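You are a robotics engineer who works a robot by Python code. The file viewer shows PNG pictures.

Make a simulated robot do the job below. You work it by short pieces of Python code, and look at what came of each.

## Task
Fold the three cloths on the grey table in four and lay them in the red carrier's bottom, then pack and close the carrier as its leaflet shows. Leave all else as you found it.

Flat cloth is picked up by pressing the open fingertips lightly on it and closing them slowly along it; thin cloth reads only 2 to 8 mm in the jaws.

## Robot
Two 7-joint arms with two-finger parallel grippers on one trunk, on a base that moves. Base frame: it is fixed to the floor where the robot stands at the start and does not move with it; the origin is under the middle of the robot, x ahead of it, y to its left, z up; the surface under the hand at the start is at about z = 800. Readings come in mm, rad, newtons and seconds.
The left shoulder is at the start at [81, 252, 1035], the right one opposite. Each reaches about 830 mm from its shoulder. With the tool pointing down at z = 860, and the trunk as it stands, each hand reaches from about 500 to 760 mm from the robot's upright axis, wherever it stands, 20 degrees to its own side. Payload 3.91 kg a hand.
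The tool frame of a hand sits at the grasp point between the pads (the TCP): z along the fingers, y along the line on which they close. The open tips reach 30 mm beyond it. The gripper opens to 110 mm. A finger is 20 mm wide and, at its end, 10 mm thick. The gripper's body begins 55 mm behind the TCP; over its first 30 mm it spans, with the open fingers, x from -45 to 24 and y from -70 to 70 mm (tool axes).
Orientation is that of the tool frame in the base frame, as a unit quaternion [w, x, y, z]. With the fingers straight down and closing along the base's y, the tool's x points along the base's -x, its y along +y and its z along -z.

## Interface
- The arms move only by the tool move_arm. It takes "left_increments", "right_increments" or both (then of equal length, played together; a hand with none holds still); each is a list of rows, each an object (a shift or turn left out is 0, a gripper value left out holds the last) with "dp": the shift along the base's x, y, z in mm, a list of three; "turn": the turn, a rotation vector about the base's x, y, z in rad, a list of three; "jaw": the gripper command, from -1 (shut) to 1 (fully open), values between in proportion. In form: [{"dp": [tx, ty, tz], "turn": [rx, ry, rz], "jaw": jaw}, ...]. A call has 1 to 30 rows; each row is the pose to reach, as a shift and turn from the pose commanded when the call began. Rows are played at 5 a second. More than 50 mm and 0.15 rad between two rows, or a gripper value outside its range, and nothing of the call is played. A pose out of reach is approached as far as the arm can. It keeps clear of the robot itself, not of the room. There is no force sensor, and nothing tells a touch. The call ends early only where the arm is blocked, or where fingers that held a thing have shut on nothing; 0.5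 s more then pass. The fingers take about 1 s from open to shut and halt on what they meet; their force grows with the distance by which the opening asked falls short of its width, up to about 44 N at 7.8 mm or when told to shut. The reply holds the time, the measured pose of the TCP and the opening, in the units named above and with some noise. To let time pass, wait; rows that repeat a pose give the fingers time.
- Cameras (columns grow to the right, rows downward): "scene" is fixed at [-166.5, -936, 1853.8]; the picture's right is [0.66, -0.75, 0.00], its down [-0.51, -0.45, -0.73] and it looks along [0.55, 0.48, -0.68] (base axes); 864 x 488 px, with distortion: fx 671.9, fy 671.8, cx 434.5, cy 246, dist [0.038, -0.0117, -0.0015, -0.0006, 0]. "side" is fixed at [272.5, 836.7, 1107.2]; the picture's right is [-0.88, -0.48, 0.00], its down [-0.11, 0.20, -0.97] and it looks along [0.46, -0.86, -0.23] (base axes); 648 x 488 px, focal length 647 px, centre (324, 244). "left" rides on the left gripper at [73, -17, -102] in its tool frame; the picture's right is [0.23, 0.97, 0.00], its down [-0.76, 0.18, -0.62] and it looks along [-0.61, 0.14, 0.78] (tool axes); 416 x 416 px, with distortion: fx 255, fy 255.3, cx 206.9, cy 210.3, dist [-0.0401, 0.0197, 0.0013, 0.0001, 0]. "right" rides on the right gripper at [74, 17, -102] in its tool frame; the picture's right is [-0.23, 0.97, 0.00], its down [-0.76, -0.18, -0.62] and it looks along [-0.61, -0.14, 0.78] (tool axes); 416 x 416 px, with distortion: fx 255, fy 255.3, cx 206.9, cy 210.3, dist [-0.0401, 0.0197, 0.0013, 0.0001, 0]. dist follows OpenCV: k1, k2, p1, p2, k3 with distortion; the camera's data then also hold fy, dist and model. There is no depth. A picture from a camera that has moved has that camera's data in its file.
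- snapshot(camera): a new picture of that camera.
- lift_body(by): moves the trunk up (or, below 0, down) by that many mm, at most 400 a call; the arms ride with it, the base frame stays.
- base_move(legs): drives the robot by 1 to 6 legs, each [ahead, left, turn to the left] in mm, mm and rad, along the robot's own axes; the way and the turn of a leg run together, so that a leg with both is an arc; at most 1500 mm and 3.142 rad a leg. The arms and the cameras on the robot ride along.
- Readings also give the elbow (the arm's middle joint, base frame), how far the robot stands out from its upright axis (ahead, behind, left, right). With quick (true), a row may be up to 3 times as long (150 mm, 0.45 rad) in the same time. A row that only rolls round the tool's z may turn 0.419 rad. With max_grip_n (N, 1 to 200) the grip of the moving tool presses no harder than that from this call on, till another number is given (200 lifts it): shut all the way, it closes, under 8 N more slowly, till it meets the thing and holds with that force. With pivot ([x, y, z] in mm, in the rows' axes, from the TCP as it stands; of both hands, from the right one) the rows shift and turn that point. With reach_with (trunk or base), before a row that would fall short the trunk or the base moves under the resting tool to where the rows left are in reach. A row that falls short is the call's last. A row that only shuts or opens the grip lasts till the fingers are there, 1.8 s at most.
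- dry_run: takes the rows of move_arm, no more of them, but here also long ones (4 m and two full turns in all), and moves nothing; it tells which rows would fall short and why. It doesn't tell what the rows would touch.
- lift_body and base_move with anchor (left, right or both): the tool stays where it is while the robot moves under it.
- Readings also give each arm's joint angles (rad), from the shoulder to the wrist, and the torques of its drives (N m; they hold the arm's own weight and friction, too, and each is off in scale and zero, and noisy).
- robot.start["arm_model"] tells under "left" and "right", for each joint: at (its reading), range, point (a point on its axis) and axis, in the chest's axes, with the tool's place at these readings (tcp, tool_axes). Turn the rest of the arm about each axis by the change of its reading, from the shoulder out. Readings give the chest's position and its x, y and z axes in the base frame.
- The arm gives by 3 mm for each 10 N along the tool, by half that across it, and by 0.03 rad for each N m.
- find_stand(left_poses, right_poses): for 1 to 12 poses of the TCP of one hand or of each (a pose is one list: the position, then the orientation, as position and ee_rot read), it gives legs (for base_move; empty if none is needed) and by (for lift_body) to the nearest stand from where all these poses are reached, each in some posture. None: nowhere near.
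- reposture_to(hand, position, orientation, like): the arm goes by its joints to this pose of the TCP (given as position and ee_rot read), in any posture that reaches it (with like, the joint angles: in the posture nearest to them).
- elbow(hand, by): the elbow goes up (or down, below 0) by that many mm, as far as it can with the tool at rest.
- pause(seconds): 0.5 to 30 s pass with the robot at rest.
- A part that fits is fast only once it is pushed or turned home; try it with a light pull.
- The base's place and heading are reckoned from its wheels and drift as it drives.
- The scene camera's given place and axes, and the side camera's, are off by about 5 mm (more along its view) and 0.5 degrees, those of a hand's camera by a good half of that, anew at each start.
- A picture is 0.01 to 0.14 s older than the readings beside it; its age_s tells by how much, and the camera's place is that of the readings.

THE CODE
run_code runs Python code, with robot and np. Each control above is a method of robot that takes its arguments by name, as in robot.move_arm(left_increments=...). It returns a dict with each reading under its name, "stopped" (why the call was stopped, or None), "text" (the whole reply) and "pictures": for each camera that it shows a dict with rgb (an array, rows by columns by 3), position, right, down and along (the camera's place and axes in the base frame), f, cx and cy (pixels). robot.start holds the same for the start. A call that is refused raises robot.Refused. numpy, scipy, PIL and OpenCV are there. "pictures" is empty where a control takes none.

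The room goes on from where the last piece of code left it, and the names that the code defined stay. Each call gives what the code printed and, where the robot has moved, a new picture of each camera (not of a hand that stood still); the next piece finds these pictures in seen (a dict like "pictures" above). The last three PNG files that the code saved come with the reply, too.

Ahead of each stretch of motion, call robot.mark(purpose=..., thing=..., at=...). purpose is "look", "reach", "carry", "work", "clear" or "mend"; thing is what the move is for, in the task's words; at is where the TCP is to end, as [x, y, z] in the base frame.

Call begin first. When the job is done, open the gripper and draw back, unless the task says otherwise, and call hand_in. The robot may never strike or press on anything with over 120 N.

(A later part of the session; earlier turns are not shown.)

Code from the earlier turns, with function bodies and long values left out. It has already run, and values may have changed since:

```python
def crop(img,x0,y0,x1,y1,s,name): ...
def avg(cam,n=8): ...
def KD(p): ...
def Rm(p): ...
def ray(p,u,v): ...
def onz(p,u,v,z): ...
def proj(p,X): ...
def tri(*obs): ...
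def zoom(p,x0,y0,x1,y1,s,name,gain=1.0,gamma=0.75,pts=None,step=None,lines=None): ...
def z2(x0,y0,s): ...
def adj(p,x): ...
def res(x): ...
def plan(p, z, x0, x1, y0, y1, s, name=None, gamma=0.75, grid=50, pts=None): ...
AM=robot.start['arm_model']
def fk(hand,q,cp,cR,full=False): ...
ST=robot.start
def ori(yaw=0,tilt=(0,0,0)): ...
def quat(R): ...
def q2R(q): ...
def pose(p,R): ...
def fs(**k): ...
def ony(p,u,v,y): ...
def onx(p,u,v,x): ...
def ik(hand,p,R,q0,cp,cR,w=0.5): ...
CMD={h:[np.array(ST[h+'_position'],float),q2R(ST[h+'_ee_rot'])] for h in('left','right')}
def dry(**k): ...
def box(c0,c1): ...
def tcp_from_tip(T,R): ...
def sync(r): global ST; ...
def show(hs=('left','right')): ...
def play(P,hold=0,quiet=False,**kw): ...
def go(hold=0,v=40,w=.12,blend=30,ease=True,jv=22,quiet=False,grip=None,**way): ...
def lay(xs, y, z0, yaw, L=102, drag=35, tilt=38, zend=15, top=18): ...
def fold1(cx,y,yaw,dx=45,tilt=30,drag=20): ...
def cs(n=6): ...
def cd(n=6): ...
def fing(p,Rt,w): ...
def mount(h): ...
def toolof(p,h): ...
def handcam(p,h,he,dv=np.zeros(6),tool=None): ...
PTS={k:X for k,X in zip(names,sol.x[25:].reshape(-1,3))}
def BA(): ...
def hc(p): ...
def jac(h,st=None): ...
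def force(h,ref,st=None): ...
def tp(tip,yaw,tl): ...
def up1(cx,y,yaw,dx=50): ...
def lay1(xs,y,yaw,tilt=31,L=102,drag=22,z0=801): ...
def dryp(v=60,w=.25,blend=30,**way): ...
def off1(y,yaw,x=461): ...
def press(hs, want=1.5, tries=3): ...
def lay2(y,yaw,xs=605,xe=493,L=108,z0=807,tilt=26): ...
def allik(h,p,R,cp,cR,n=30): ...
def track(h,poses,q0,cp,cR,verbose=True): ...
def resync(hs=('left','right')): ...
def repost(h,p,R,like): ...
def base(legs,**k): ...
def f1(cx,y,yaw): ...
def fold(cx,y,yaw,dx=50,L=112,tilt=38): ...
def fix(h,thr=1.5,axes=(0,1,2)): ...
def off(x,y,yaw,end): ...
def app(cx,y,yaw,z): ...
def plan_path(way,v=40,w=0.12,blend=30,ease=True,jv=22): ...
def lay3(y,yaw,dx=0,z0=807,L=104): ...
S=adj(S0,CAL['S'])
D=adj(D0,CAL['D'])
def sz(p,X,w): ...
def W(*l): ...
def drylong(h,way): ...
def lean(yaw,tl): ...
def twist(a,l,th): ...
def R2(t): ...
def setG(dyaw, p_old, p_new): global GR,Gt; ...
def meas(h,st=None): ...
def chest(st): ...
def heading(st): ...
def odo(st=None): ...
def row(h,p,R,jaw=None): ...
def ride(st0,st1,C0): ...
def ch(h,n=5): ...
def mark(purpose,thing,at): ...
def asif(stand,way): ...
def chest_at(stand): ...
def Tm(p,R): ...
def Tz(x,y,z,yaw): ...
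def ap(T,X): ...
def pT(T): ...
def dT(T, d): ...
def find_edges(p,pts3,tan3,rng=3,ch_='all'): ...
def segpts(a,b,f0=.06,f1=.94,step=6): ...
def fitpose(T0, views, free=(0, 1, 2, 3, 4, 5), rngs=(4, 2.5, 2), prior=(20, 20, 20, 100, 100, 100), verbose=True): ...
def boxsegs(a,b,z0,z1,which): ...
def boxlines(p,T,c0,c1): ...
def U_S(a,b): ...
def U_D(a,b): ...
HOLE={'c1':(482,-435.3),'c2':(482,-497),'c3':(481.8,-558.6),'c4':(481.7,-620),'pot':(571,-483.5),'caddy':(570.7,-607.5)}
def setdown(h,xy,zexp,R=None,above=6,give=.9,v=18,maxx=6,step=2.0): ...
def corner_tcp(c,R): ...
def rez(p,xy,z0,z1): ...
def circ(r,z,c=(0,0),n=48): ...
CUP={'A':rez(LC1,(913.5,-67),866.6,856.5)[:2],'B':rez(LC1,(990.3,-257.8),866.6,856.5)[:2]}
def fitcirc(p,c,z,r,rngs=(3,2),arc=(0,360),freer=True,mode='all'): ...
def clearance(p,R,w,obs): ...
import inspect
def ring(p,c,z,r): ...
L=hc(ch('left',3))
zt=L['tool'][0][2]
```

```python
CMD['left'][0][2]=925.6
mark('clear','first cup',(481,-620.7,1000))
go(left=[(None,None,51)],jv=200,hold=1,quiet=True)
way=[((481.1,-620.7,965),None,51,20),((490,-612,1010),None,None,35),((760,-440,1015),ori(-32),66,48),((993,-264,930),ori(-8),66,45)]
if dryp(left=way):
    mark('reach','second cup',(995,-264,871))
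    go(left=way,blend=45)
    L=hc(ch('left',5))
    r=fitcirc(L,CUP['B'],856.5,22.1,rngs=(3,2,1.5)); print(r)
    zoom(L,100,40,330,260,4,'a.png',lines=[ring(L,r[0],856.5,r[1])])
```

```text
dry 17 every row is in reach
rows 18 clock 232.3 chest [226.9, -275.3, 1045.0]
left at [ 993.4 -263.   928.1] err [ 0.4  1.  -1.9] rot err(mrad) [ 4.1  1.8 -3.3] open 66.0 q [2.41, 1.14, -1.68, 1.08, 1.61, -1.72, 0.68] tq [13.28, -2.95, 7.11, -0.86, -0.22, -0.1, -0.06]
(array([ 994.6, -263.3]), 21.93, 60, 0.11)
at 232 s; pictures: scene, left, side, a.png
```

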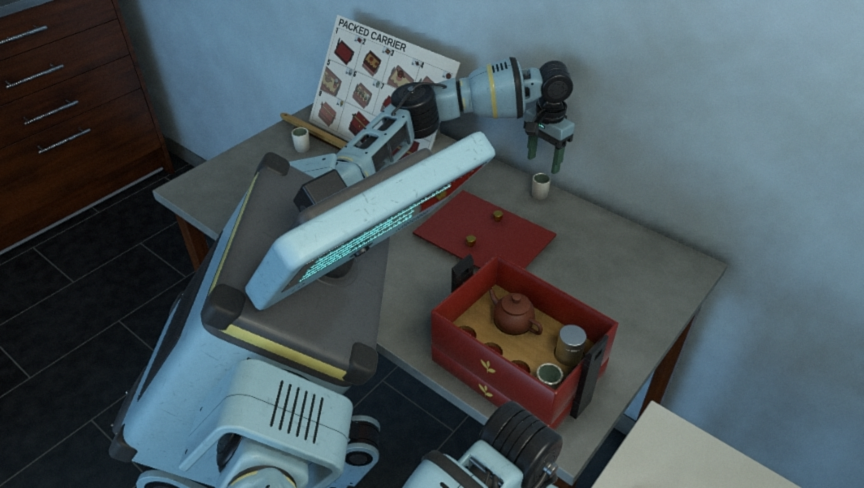

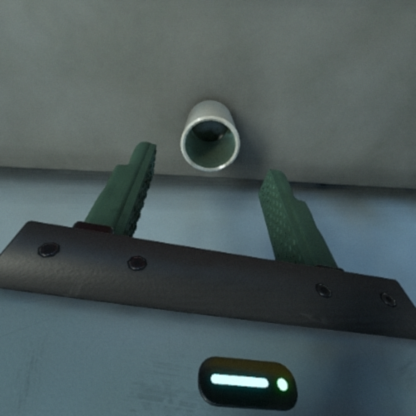

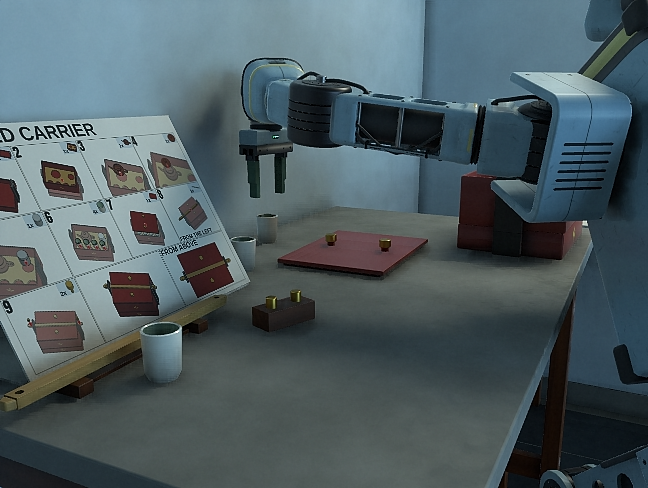

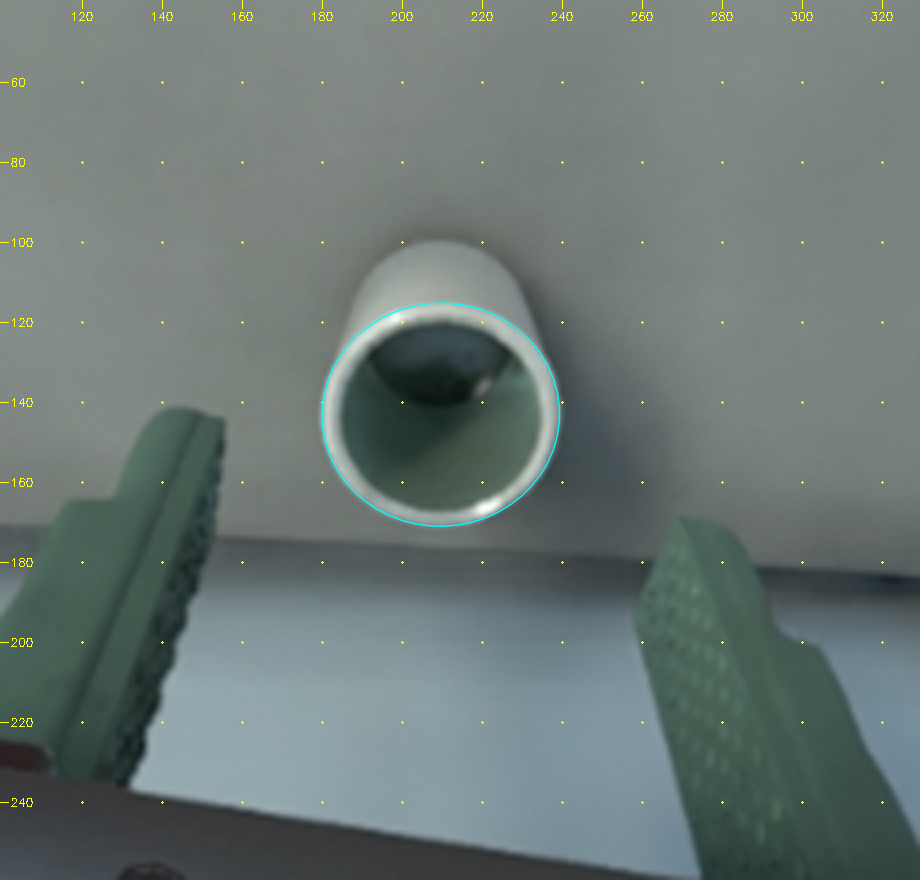

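```python
go(left=[((994.8,-263.0,871),None,62)],v=25,quiet=True)
go(left=[(None,None,0)],jv=200,grip=16,hold=1)
zg=meas('left')[0][2]
if 40<ST['left_gripper_width']<46:
    mark('carry','second cup',(481,-559.6,927))
    go(left=[((985,-268,925),None,None,25),((740,-420,1040),ori(-28),None,45),((481.1,-559.5,1040),ori(-47),None,45),((481.1,-559.5,985),ori(-47),None,25)],blend=45)
    L=hc(ch('left',5)); zt=L['tool'][0][2]
    print('cup',fitcirc(L,L['tool'][0][:2],zt-14.2,21.9,rngs=(2,1.5)),L['tool'][0])
    print('c2',fitcirc(L,(480.7,-498.5),868,22.4,rngs=(2.5,1.5)))
    print('c3',fitcirc(L,(480.5,-559.8),868,22.4,rngs=(2.5,1.5),arc=(40,225)))
    plan(L,868,440,540,-660,-470,6,'a.png',gamma=.55,grid=10,pts=[(c[0]+22.4*np.cos(a),c[1]+22.4*np.sin(a)) for c in((480.7,-498.5),(480.5,-559.8)) for a in np.arange(0,6.2,np.pi/4)])
```

```text
rows 2 clock 235.6 chest [226.9, -275.3, 1045.0]
left at [ 994.8 -263.1  869.3] err [-0.  -0.1 -1.7] rot err(mrad) [ 4.  -0.2 -3.3] open 42.8 q [2.29, 1.17, -1.68, 1.11, 1.61, -1.6, 0.7] tq [12.82, -1.76, 7.43, -0.88, -0.13, 0.0, -0.09]
rows 19 clock 239.9 chest [226.8, -274.8, 1047.0]
left at [ 480.6 -559.6  983.3] err [-0.5 -0.1 -1.7] rot err(mrad) [-0.3  4.5  1.2] open 42.8 q [2.48, 0.26, -1.53, 1.72, 1.9, -1.64, 1.54] tq [15.32, 1.97, 8.37, -2.9, -0.17, 0.08, -0.09]
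cup (array([ 481.2, -560.8]), 22.17, 45, 0.1) [ 480.4 -559.6  983.4]
c2 (array([ 480.7, -498. ]), 22.33, 59, 0.06)
c3 (array([ 480.5, -559.3]), 22.37, 31, 0.06)
at 240 s; pictures: scene, left, side, a.png
```

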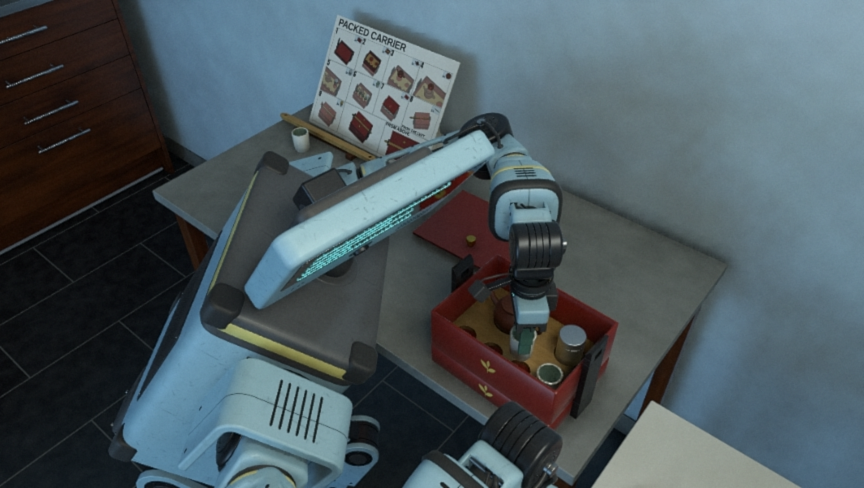

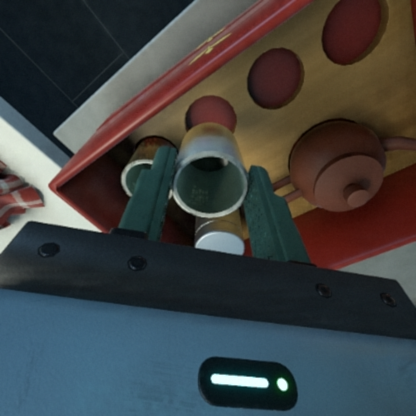

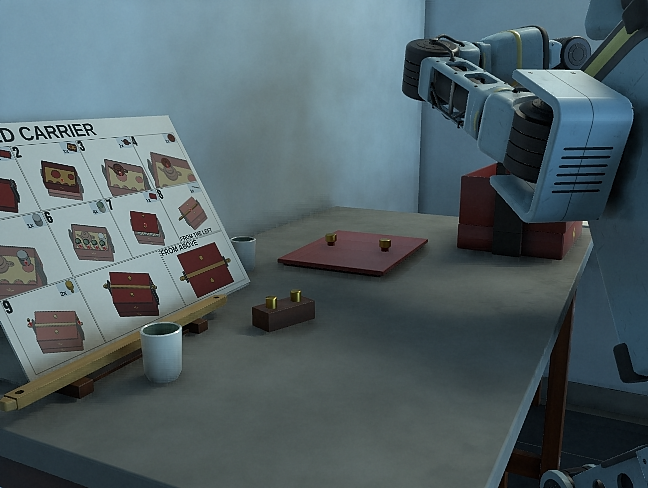

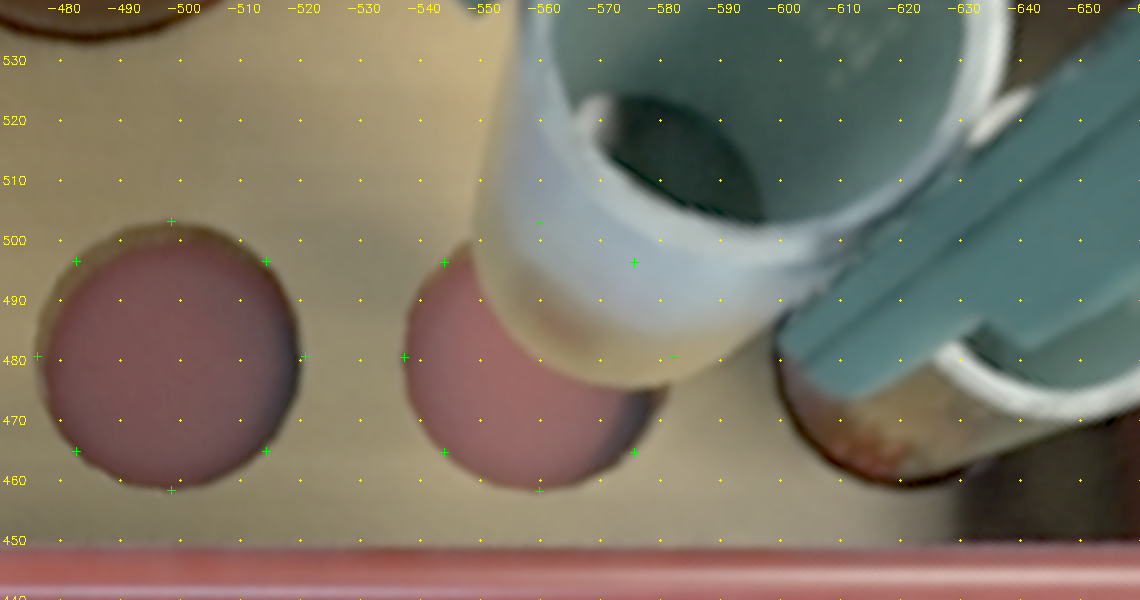

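```python
def setdown2(h,xy,zexp,R=None,above=12,give=.7,v=16,maxx=6,step=1.8,over=1.6):
    e0=meas(h)[0][2]-CMD[h][0][2]
    go(quiet=True,blend=8,**{h:[([*xy,zexp-e0+above],R,None,v),([*xy,zexp-e0-over],R,None,5)]})
    for i in range(4):
        e=meas(h)[0]-CMD[h][0]; print('z',round(meas(h)[0][2],1),'err',e,'e0',round(e0,1))
        if e[2]-e0>give or CMD[h][0][2]+e0<zexp-maxx: break
        go(quiet=True,**{h:[(CMD[h][0]-[0,0,step],None)]})
    show([h]); return e[2]-e0
dz=setdown2('left',(481.1,-559.0),zg+55.8)
L=hc(ch('left',3)); zt=L['tool'][0][2]
zoom(L,60,0,360,280,3.3,'a.png',gamma=.55,lines=[ring(L,c,868,22.5) for c in((480.7,-498),(480.5,-559.3))])
```

```text
z 924.8 err [-0.1  0.2 -0.4] e0 -1.7
left at [ 481.  -558.8  924.8] err [-0.1  0.2 -0.4] rot err(mrad) [-0.3  4.5  1.2] open 42.8 q [2.4, 0.28, -1.61, 1.78, 1.81, -1.55, 1.57] tq [13.91, 0.46, 7.04, -2.58, -0.42, 0.1, -0.17]
at 242 s; pictures: scene, left, side, a.png
```

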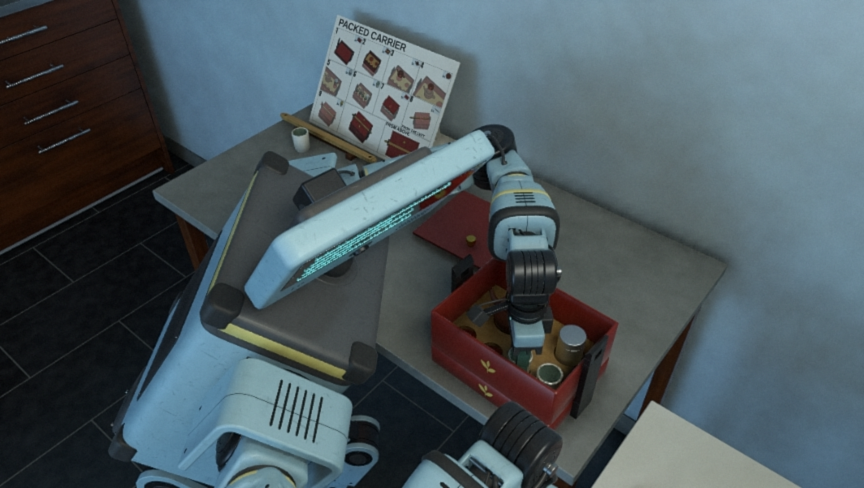

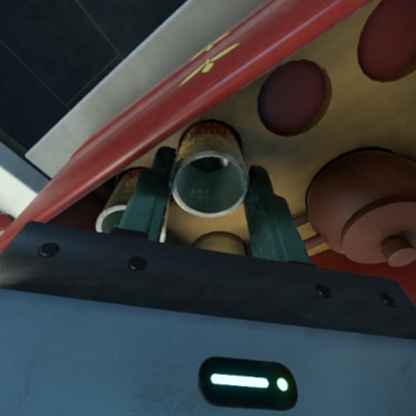

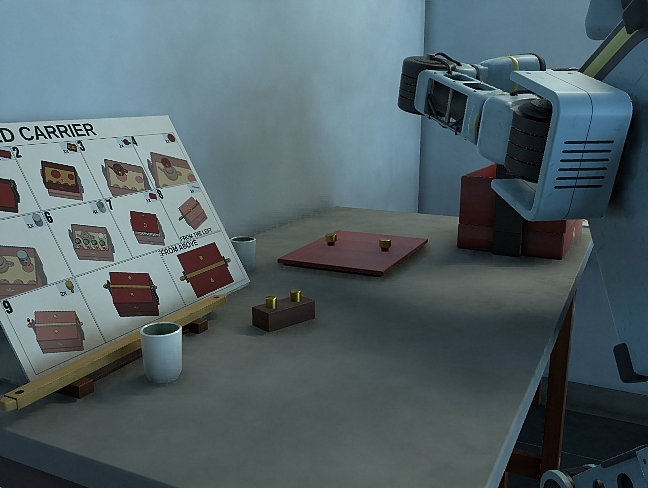

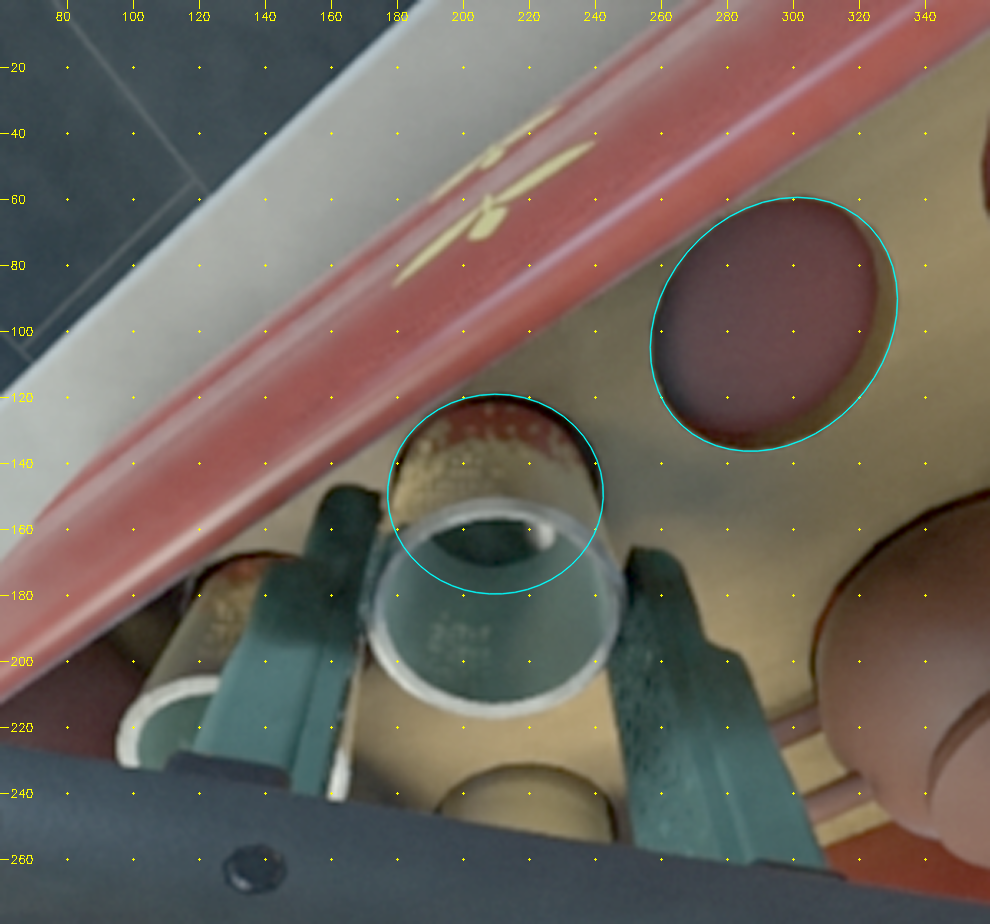

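```python
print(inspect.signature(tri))
s1=cs(4); d1=cd(4)
zoom(d1,100,90,330,340,4,'a.png'); zoom(S,270,0,520,220,4,'b.png')
print(PTS)
```

```text
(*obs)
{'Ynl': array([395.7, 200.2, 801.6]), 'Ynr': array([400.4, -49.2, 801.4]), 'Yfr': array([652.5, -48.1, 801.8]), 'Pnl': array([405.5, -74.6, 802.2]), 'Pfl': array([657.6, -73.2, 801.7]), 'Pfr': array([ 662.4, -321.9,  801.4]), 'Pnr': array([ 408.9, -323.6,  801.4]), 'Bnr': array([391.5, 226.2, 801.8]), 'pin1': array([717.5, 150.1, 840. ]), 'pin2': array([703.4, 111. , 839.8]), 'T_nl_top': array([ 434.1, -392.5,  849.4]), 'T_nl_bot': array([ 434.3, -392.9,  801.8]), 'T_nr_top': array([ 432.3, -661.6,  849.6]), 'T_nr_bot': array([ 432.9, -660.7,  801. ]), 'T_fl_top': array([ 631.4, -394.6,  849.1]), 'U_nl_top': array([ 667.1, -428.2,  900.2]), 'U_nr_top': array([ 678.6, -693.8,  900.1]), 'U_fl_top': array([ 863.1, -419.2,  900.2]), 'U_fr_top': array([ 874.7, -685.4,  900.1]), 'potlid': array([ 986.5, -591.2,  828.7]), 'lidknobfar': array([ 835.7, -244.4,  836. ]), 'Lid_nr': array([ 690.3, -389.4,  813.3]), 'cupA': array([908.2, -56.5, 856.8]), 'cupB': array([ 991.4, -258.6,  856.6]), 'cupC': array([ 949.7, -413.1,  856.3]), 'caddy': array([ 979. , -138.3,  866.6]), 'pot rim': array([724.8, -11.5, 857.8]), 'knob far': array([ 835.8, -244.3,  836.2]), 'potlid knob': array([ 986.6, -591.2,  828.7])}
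at 242 s; pictures: a.png, b.png
```

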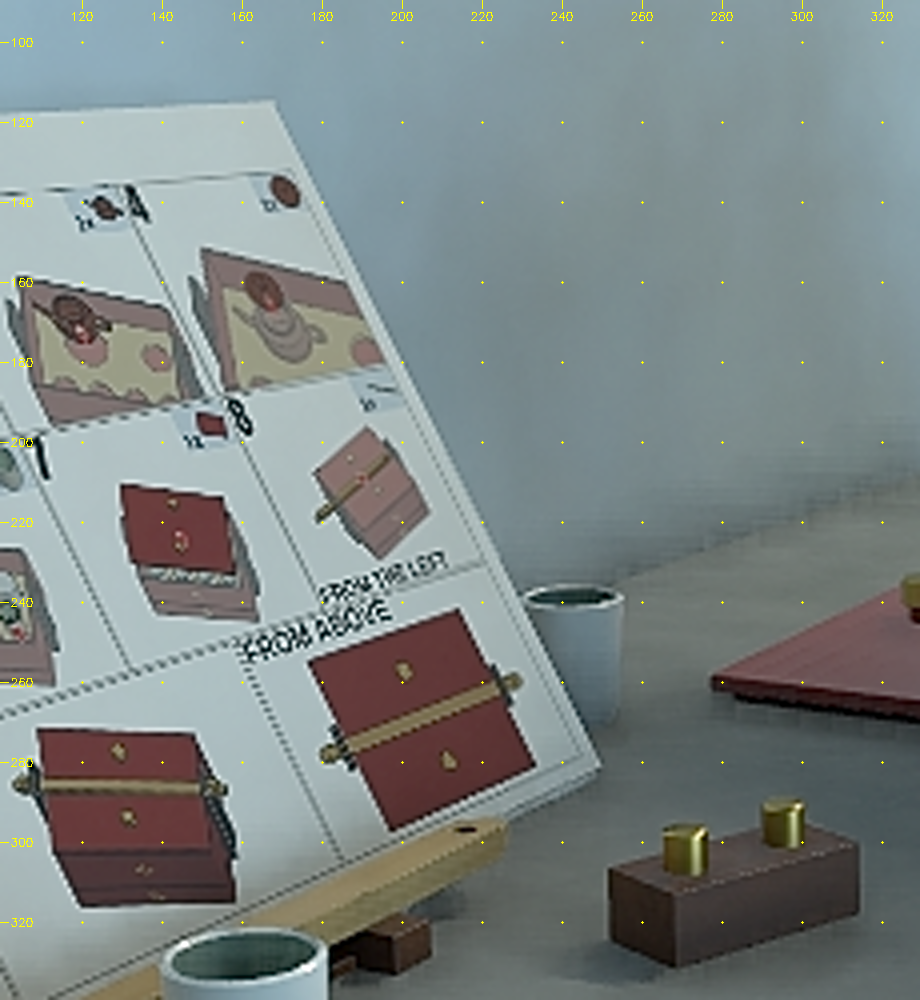

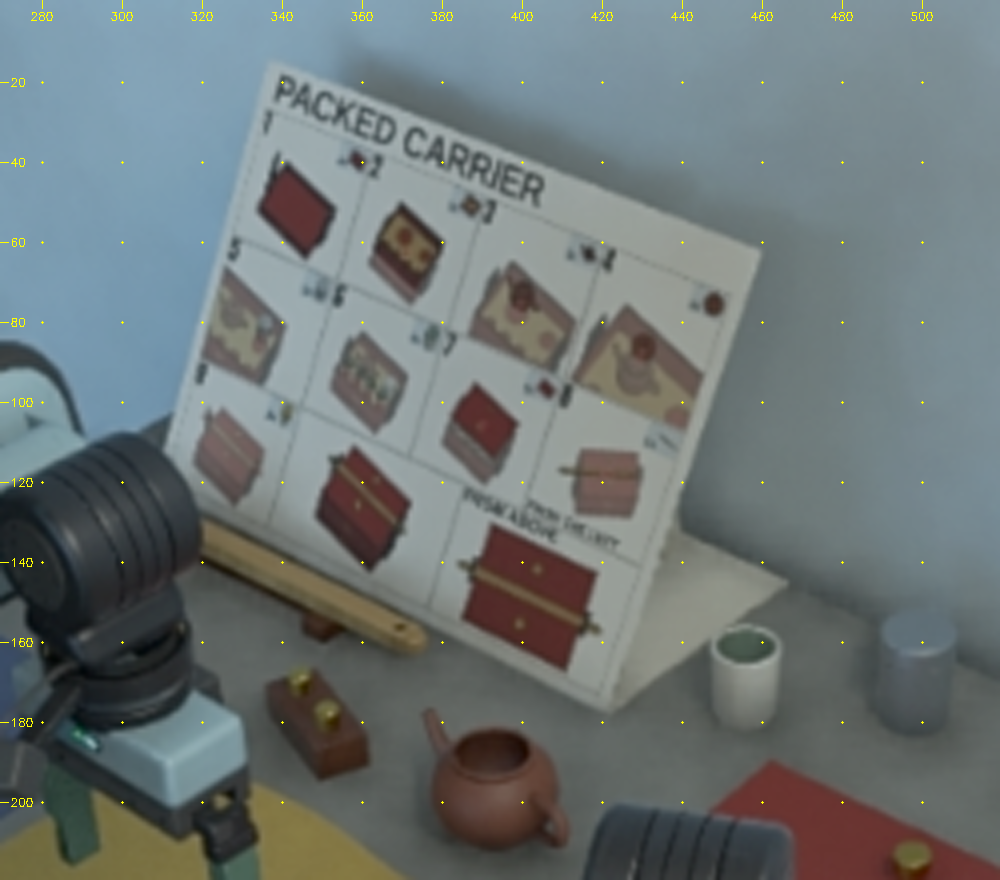

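```python
try:
    print(tri((S,459.8,61.8),(D,168,114.3)), tri((S,422.5,177),(D,249.3,281.5)))
except Exception as e:
    print(e)
print(ST['left_elbow'])
```

```text
(array([ 998.6,   13. , 1067.6]), [0.5, 0.5]) (array([852.2,   7.8, 805.4]), [0.9, 0.9])
[678.9, -356.9, 1113.9]
at 242 s; pictures: none, as the robot has not moved
```

```python
print(np.round(AM['left']['range'],2).tolist())
cp,cR=chest(ST); q,e1,e2=ik('left',np.array([914,-62.5,871.]),ori(-55),[2.4,1.3,-1.68,1.3,1.6,-1.6,0],cp,cR); print(q.round(2),e1,e2); print(fk('left',q,cp,cR,True)[2])
way=[((481.1,-559,965),None,51,20),((490,-552,1012),None,None,35),((720,-400,1020),ori(-50),66,48),((913,-64,930),ori(-55),66,45)]
ok=dryp(left=way+[((914,-62.5,871),None)])
if ok:
    mark('clear','second cup',(481,-559,1000))
    go(left=[(None,None,51)],jv=200,hold=1,quiet=True)
    mark('reach','third cup',(914,-62.5,871))
    go(left=way,blend=45)
    L=hc(ch('left',5))
    r=fitcirc(L,CUP['A'],856.5,22.1,rngs=(3,2,1.5)); print(r)
    zoom(L,100,40,330,260,4,'a.png',lines=[ring(L,r[0],856.5,r[1])])
```

```text
[[-1.15, 2.97], [-0.4, 2.57], [-2.57, 2.57], [0.03, 2.51], [-2.86, 2.86], [-2.01, 2.01], [-3.0, 3.0]]
[ 2.4  1.8 -1.7  1.6  1.5 -1.7 -0.2] 0.0006704340327070449 3.1364930676348185e-06
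[[ 383.9 -161.5 1035.9]
 [ 438.4 -117.5 1035.9]
 [ 501.   -39.8 1031.3]
 [ 670.1  123.  1024.3]
 [ 762.1   78.6 1035.3]
 [ 914.   -62.4 1061. ]
 [ 914.   -62.5 1006. ]]
dry 19 every row is in reach
rows 19 clock 246.7 chest [226.8, -274.9, 1046.7]
left at [912.8 -63.5 928.3] err [-0.2  0.5 -1.7] rot err(mrad) [0.  0.  4.8] open 66.0 q [2.42, 1.76, -1.52, 1.62, 1.54, -1.87, -0.2] tq [3.06, -4.5, 8.44, 0.16, -0.26, -0.01, -0.1]
(array([914.7, -62.4]), 20.29, 48, 0.24)
at 247 s; pictures: scene, left, side, a.png
```

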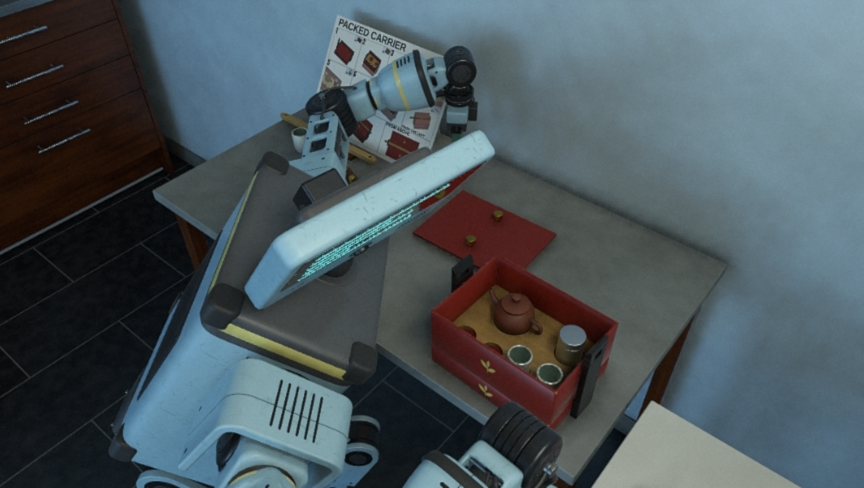

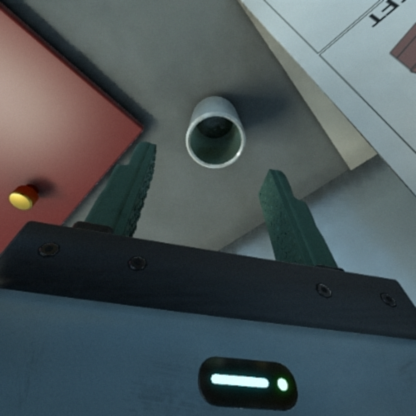

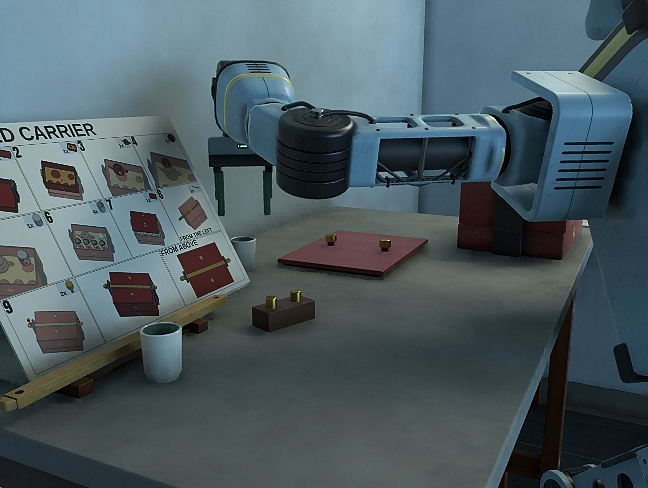

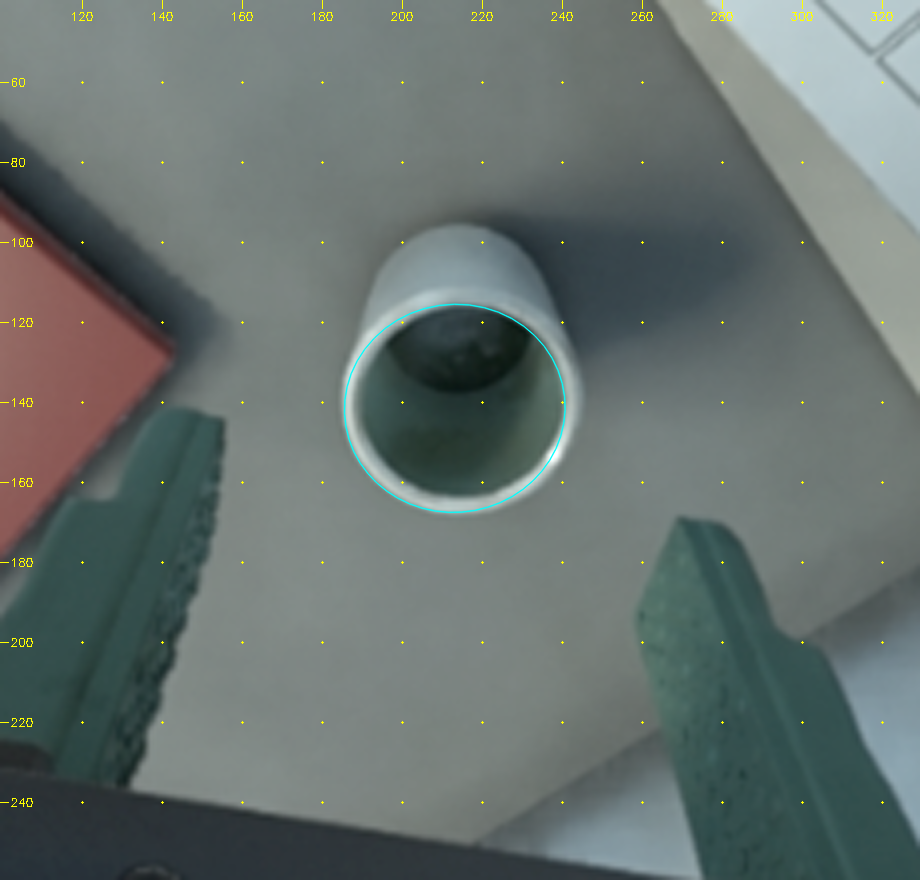

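```python
c0=onz(L,215,139.0,856.5)[:2]; r=fitcirc(L,c0,856.5,22.0,rngs=(1.5,1.2)); print(c0,r)
assert abs(r[1]-22)<.5
go(left=[((r[0][0]+.2,r[0][1]+.2,872),None,62)],v=25,quiet=True)
go(left=[(None,None,0)],jv=200,grip=16,hold=1)
zg=meas('left')[0][2]
way=[((905,-75,925),None,None,25),((740,-360,1040),ori(-50),None,45),((481.2,-497.8,1040),ori(-47),None,45),((481.2,-497.8,985),ori(-47),None,25)]
if 40<ST['left_gripper_width']<46 and dryp(left=way+[((481.2,-497.8,926),None)]):
    mark('carry','third cup',(481,-498,927))
    go(left=way,blend=45)
    L=hc(ch('left',5)); zt=L['tool'][0][2]
    print('cup',fitcirc(L,L['tool'][0][:2],zt-(zg-856.5),21.9,rngs=(2,1.5)),L['tool'][0])
    print('c1',fitcirc(L,(480.9,-436.7),868,22.4,rngs=(2.5,1.5)))
    print('c2',fitcirc(L,(480.7,-498),868,22.4,rngs=(2.5,1.5),arc=(40,225)))
    plan(L,868,430,540,-590,-390,5,'a.png',gamma=.55,grid=10,pts=[(c[0]+22.4*np.cos(a),c[1]+22.4*np.sin(a)) for c in((480.7,-498),(480.9,-436.7)) for a in np.arange(0,6.2,np.pi/4)])
    print(ST['left_elbow'])
```

```text
[913.3 -59.2] (array([914.5, -60.6]), 21.86, 58, 0.12)
rows 2 clock 250.4 chest [226.9, -274.8, 1046.8]
left at [914.9 -60.3 869.6] err [ 0.1  0.  -2.4] rot err(mrad) [ 0.   0.  -4.1] open 42.8 q [2.39, 1.79, -1.67, 1.64, 1.53, -1.7, -0.22] tq [2.69, -3.63, 8.59, -0.65, -0.09, 0.01, -0.11]
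dry 20 every row is in reach
rows 20 clock 254.9 chest [227.0, -274.9, 1046.5]
left at [ 481.5 -497.7  983.3] err [ 0.3  0.1 -1.7] rot err(mrad) [ 1.8 -0.8 -5.1] open 42.8 q [2.54, 0.4, -1.54, 1.96, 1.96, -1.6, 1.64] tq [14.21, 0.55, 8.02, -3.7, -0.19, 0.12, -0.08]
cup (array([ 480.7, -497.8]), 21.87, 51, 0.1) [ 481.  -497.9  983.3]
c1 (array([ 480.7, -436.2]), 22.3, 58, 0.06)
c2 (array([ 480.6, -497.5]), 22.39, 31, 0.05)
[697.0, -315.1, 1152.9]
at 255 s; pictures: scene, left, side, a.png
```

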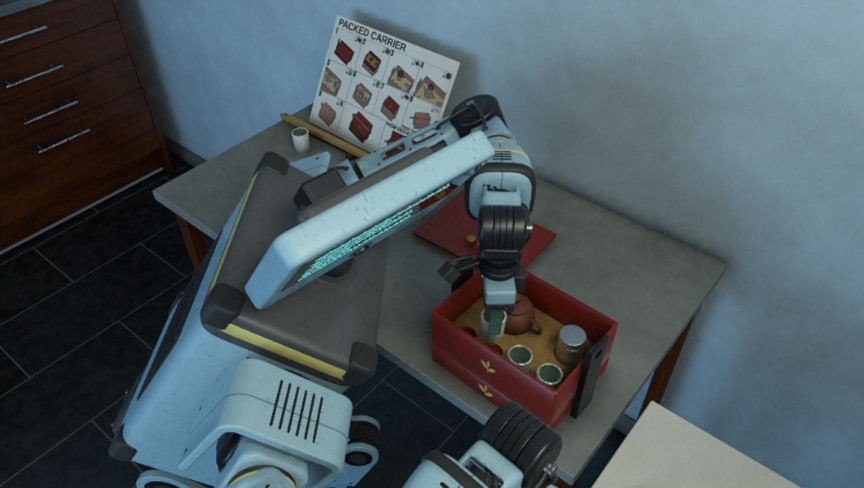

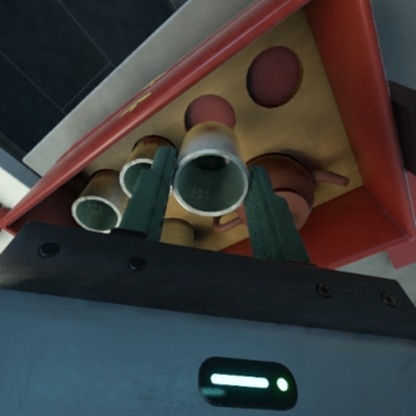

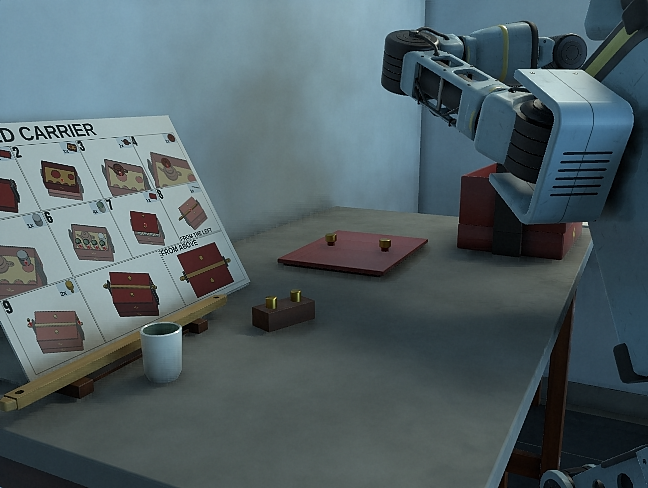

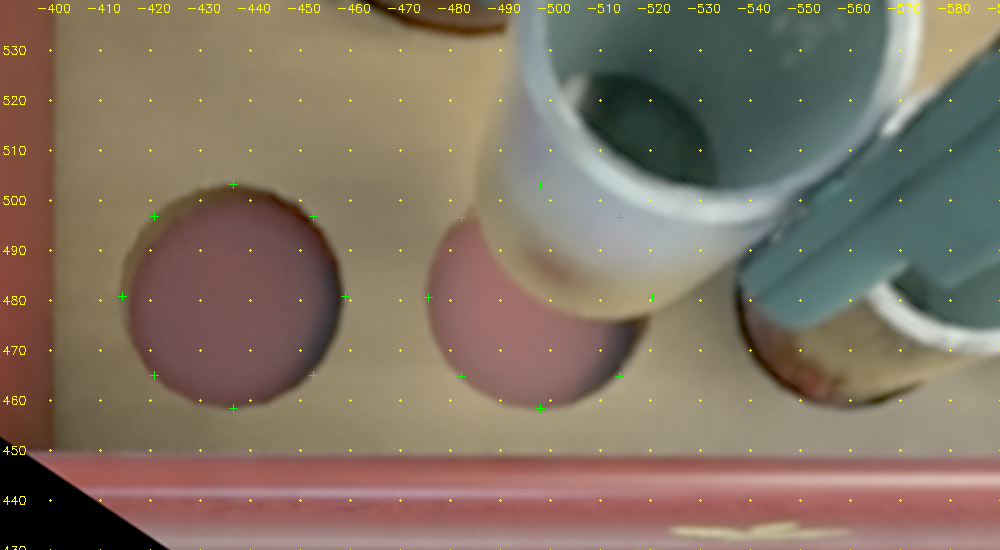

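```python
dz=setdown2('left',(481.1,-497.5),zg+55.6)
L=hc(ch('left',3)); zt=L['tool'][0][2]
zoom(L,60,0,360,280,3.3,'a.png',gamma=.55,lines=[ring(L,c,868,22.5) for c in((480.7,-497.5),(480.7,-436.2))])
d1=cd(5); s1=cs(5)
zoom(d1,0,270,260,430,4,'b.png'); zoom(s1,260,90,400,200,7,'c.png')
```

```text
z 925.4 err [ 0.2 -0.1  0.1] e0 -1.7
left at [ 481.3 -497.6  925.4] err [ 0.2 -0.1  0.1] rot err(mrad) [ 1.8 -0.8 -5.1] open 42.8 q [2.44, 0.4, -1.61, 2.02, 1.83, -1.52, 1.68] tq [12.28, 0.76, 6.98, -2.27, -0.27, 0.25, -0.14]
at 256 s; pictures: scene, left, side, a.png, b.png, c.png
```

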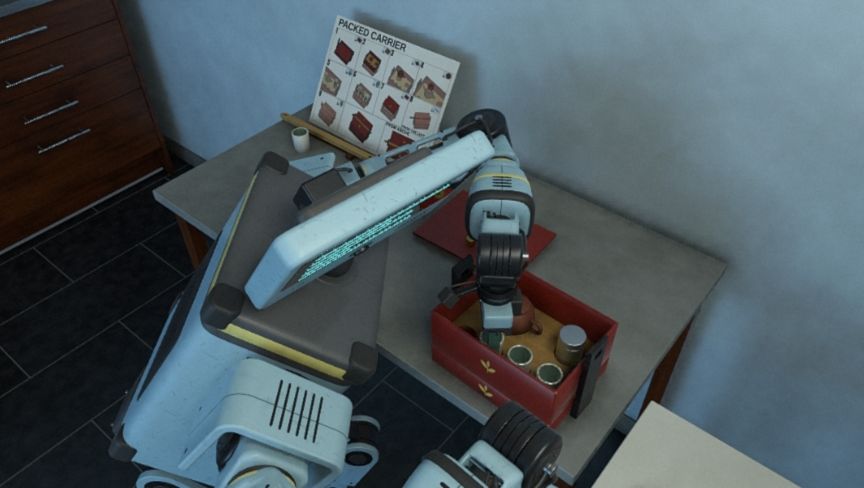

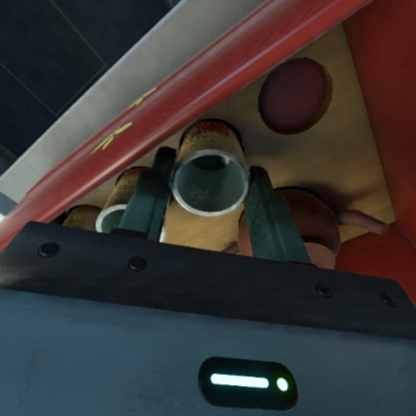

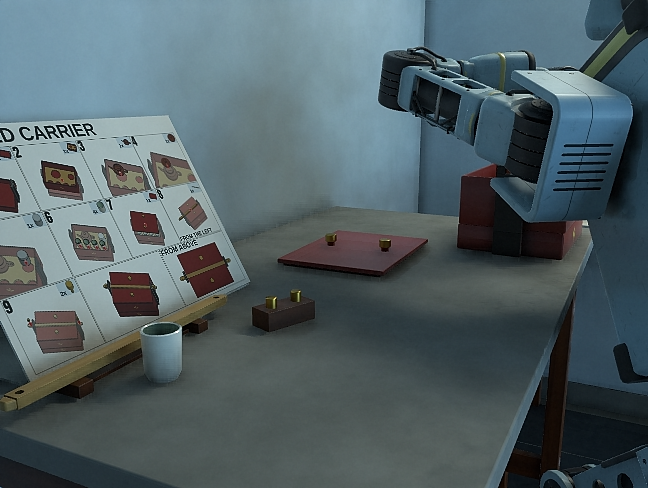

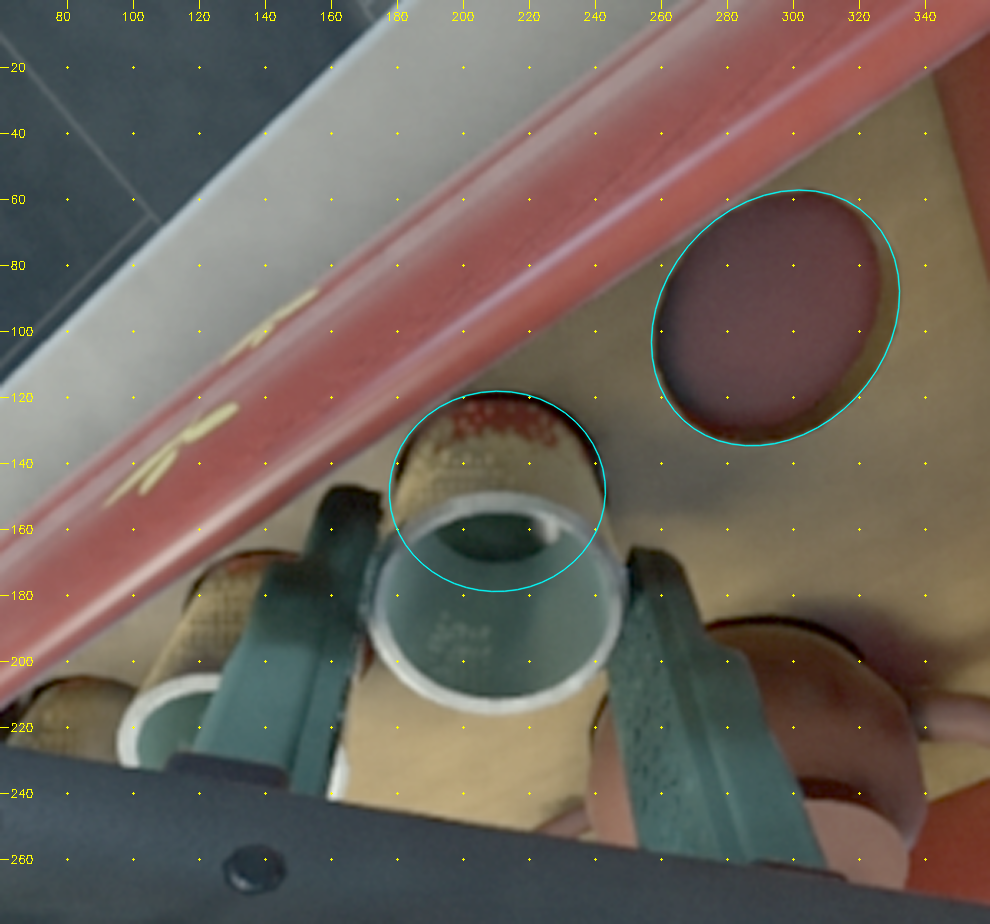

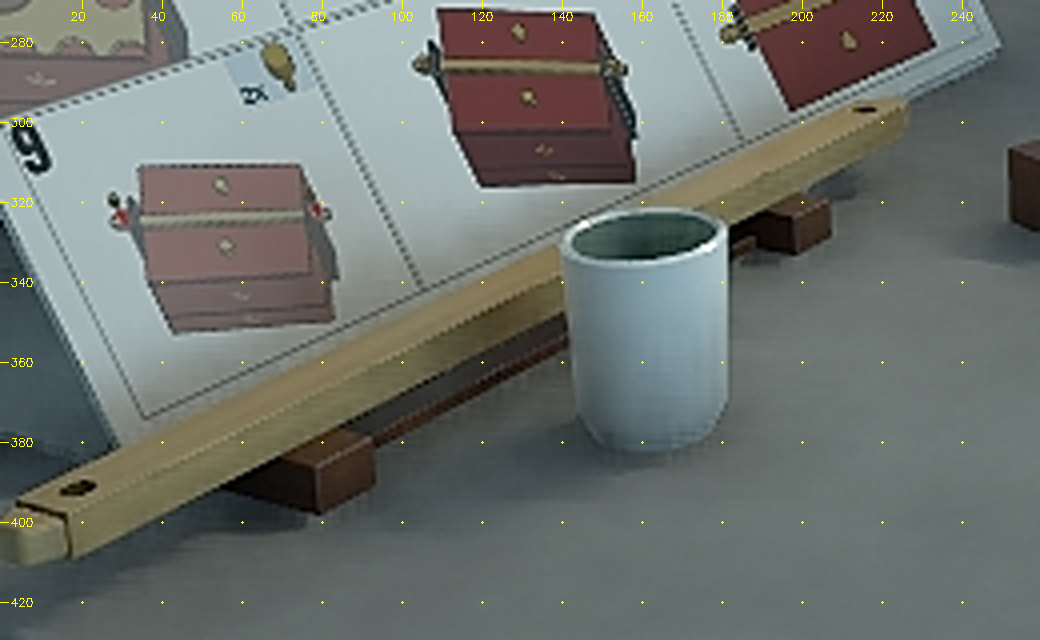

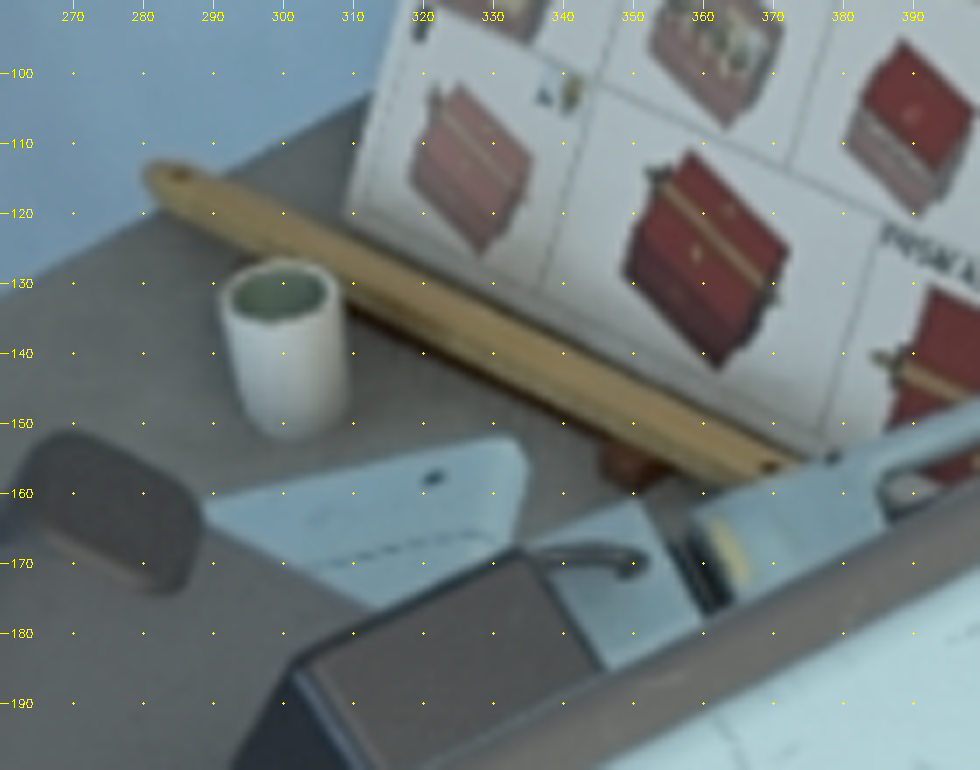

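```python
cD=tri((s1,299.6,131.5),(d1,160.4,328.6)); print('cupD',cD, onz(d1,160.4,328.6,856.5), onz(s1,299.6,131.5,856.5))
hL=tri((s1,285.2,114.4),(d1,18.8,391.2)); hR=tri((s1,369.4,156.2),(d1,215.5,296.6)); print(hL,hR,np.linalg.norm(hL[0]-hR[0]))
cp,cR=chest(ST)
for P_,y in [((738,335,871),0),((738,335,930),0),((738,335,930),20),((740,250,960),0),((770,100,970),-10),((800,-100,990),-20)]:
    q,e1,e2=ik('left',np.array(P_,float),ori(y),[2.4,2.2,-1.68,1.6,1.6,-1.6,0],cp,cR); print(P_,y,q.round(2),round(e1,1),round(e2,3), fk('left',q,cp,cR,True)[2][3])
```

```text
cupD (array([734.7, 341. , 856.6]), [0.4, 0.4]) [734.1 341.3 856.5] [735.4 341.7 856.5]
(array([790.6, 474.6, 828.3]), [0.0, 0.0]) (array([806.6, 153.2, 827.5]), [0.0, 0.0]) 321.84818192645884
(738, 335, 871) 0 [ 2.2  2.5 -1.5  1.3  1.5 -1.7 -0.3] 0.0 0.0 [ 454.5  216.2 1033.4]
(738, 335, 930) 0 [ 2.1  2.5 -1.3  1.3  1.6 -1.8 -0.3] 0.0 0.0 [ 460.1  215.  1060.1]
(738, 335, 930) 20 [ 2.1  2.5 -1.3  1.3  1.6 -1.8  0. ] 0.0 0.0 [ 460.1  215.  1060.1]
(740, 250, 960) 0 [ 2.1  2.5 -1.2  1.6  1.6 -1.9 -0. ] 0.0 0.0 [ 447.7  215.7 1057.1]
(770, 100, 970) -10 [ 2.2  2.3 -1.2  1.9  1.7 -2.   0.3] 0.0 0.0 [ 509.7  208.9 1035. ]
(800, -100, 990) -20 [ 2.2  1.8 -1.1  2.   1.8 -2.   0.8] 0.0 0.0 [ 654.3  137.4 1047.1]
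at 256 s; pictures: none, as the robot has not moved
```

```python
way=[((481.1,-497.5,965),None,51,20),((492,-492,1025),None,None,35),((760,-380,1020),ori(-40),66,48),((800,-80,965),ori(-20),66,48),((765,180,940),ori(-5),66,48),((738,337,930),ori(0),66,40)]
ok=dryp(left=way+[((739,337,871),None)],v=48)
print(len(plan_path(dict(left=way),40,.12,45)['left']))
if ok:
    mark('clear','third cup',(481,-497.5,1000))
    go(left=[(None,None,51)],jv=200,hold=1,quiet=True)
    mark('reach','fourth cup',(739,337,871))
    go(left=way,blend=60)
    L=hc(ch('left',5)); LD=L
    plan(L,856.5,660,860,200,480,4,'a.png',gamma=.7,grid=20)
    print(ST['left_elbow'])
```

```text
dry 27 every row is in reach
28
rows 27 clock 263.0 chest [226.5, -274.8, 1048.2]
left at [737.4 337.6 928.2] err [-0.6  0.6 -1.8] rot err(mrad) [-1.9 -4.  -0.7] open 66.0 q [2.05, 2.5, -1.37, 1.27, 1.61, -1.73, -0.32] tq [-12.8, 2.26, 7.78, -0.57, -0.26, 0.07, -0.09]
[472.0, 193.0, 1069.1]
at 263 s; pictures: scene, left, side, a.png
```

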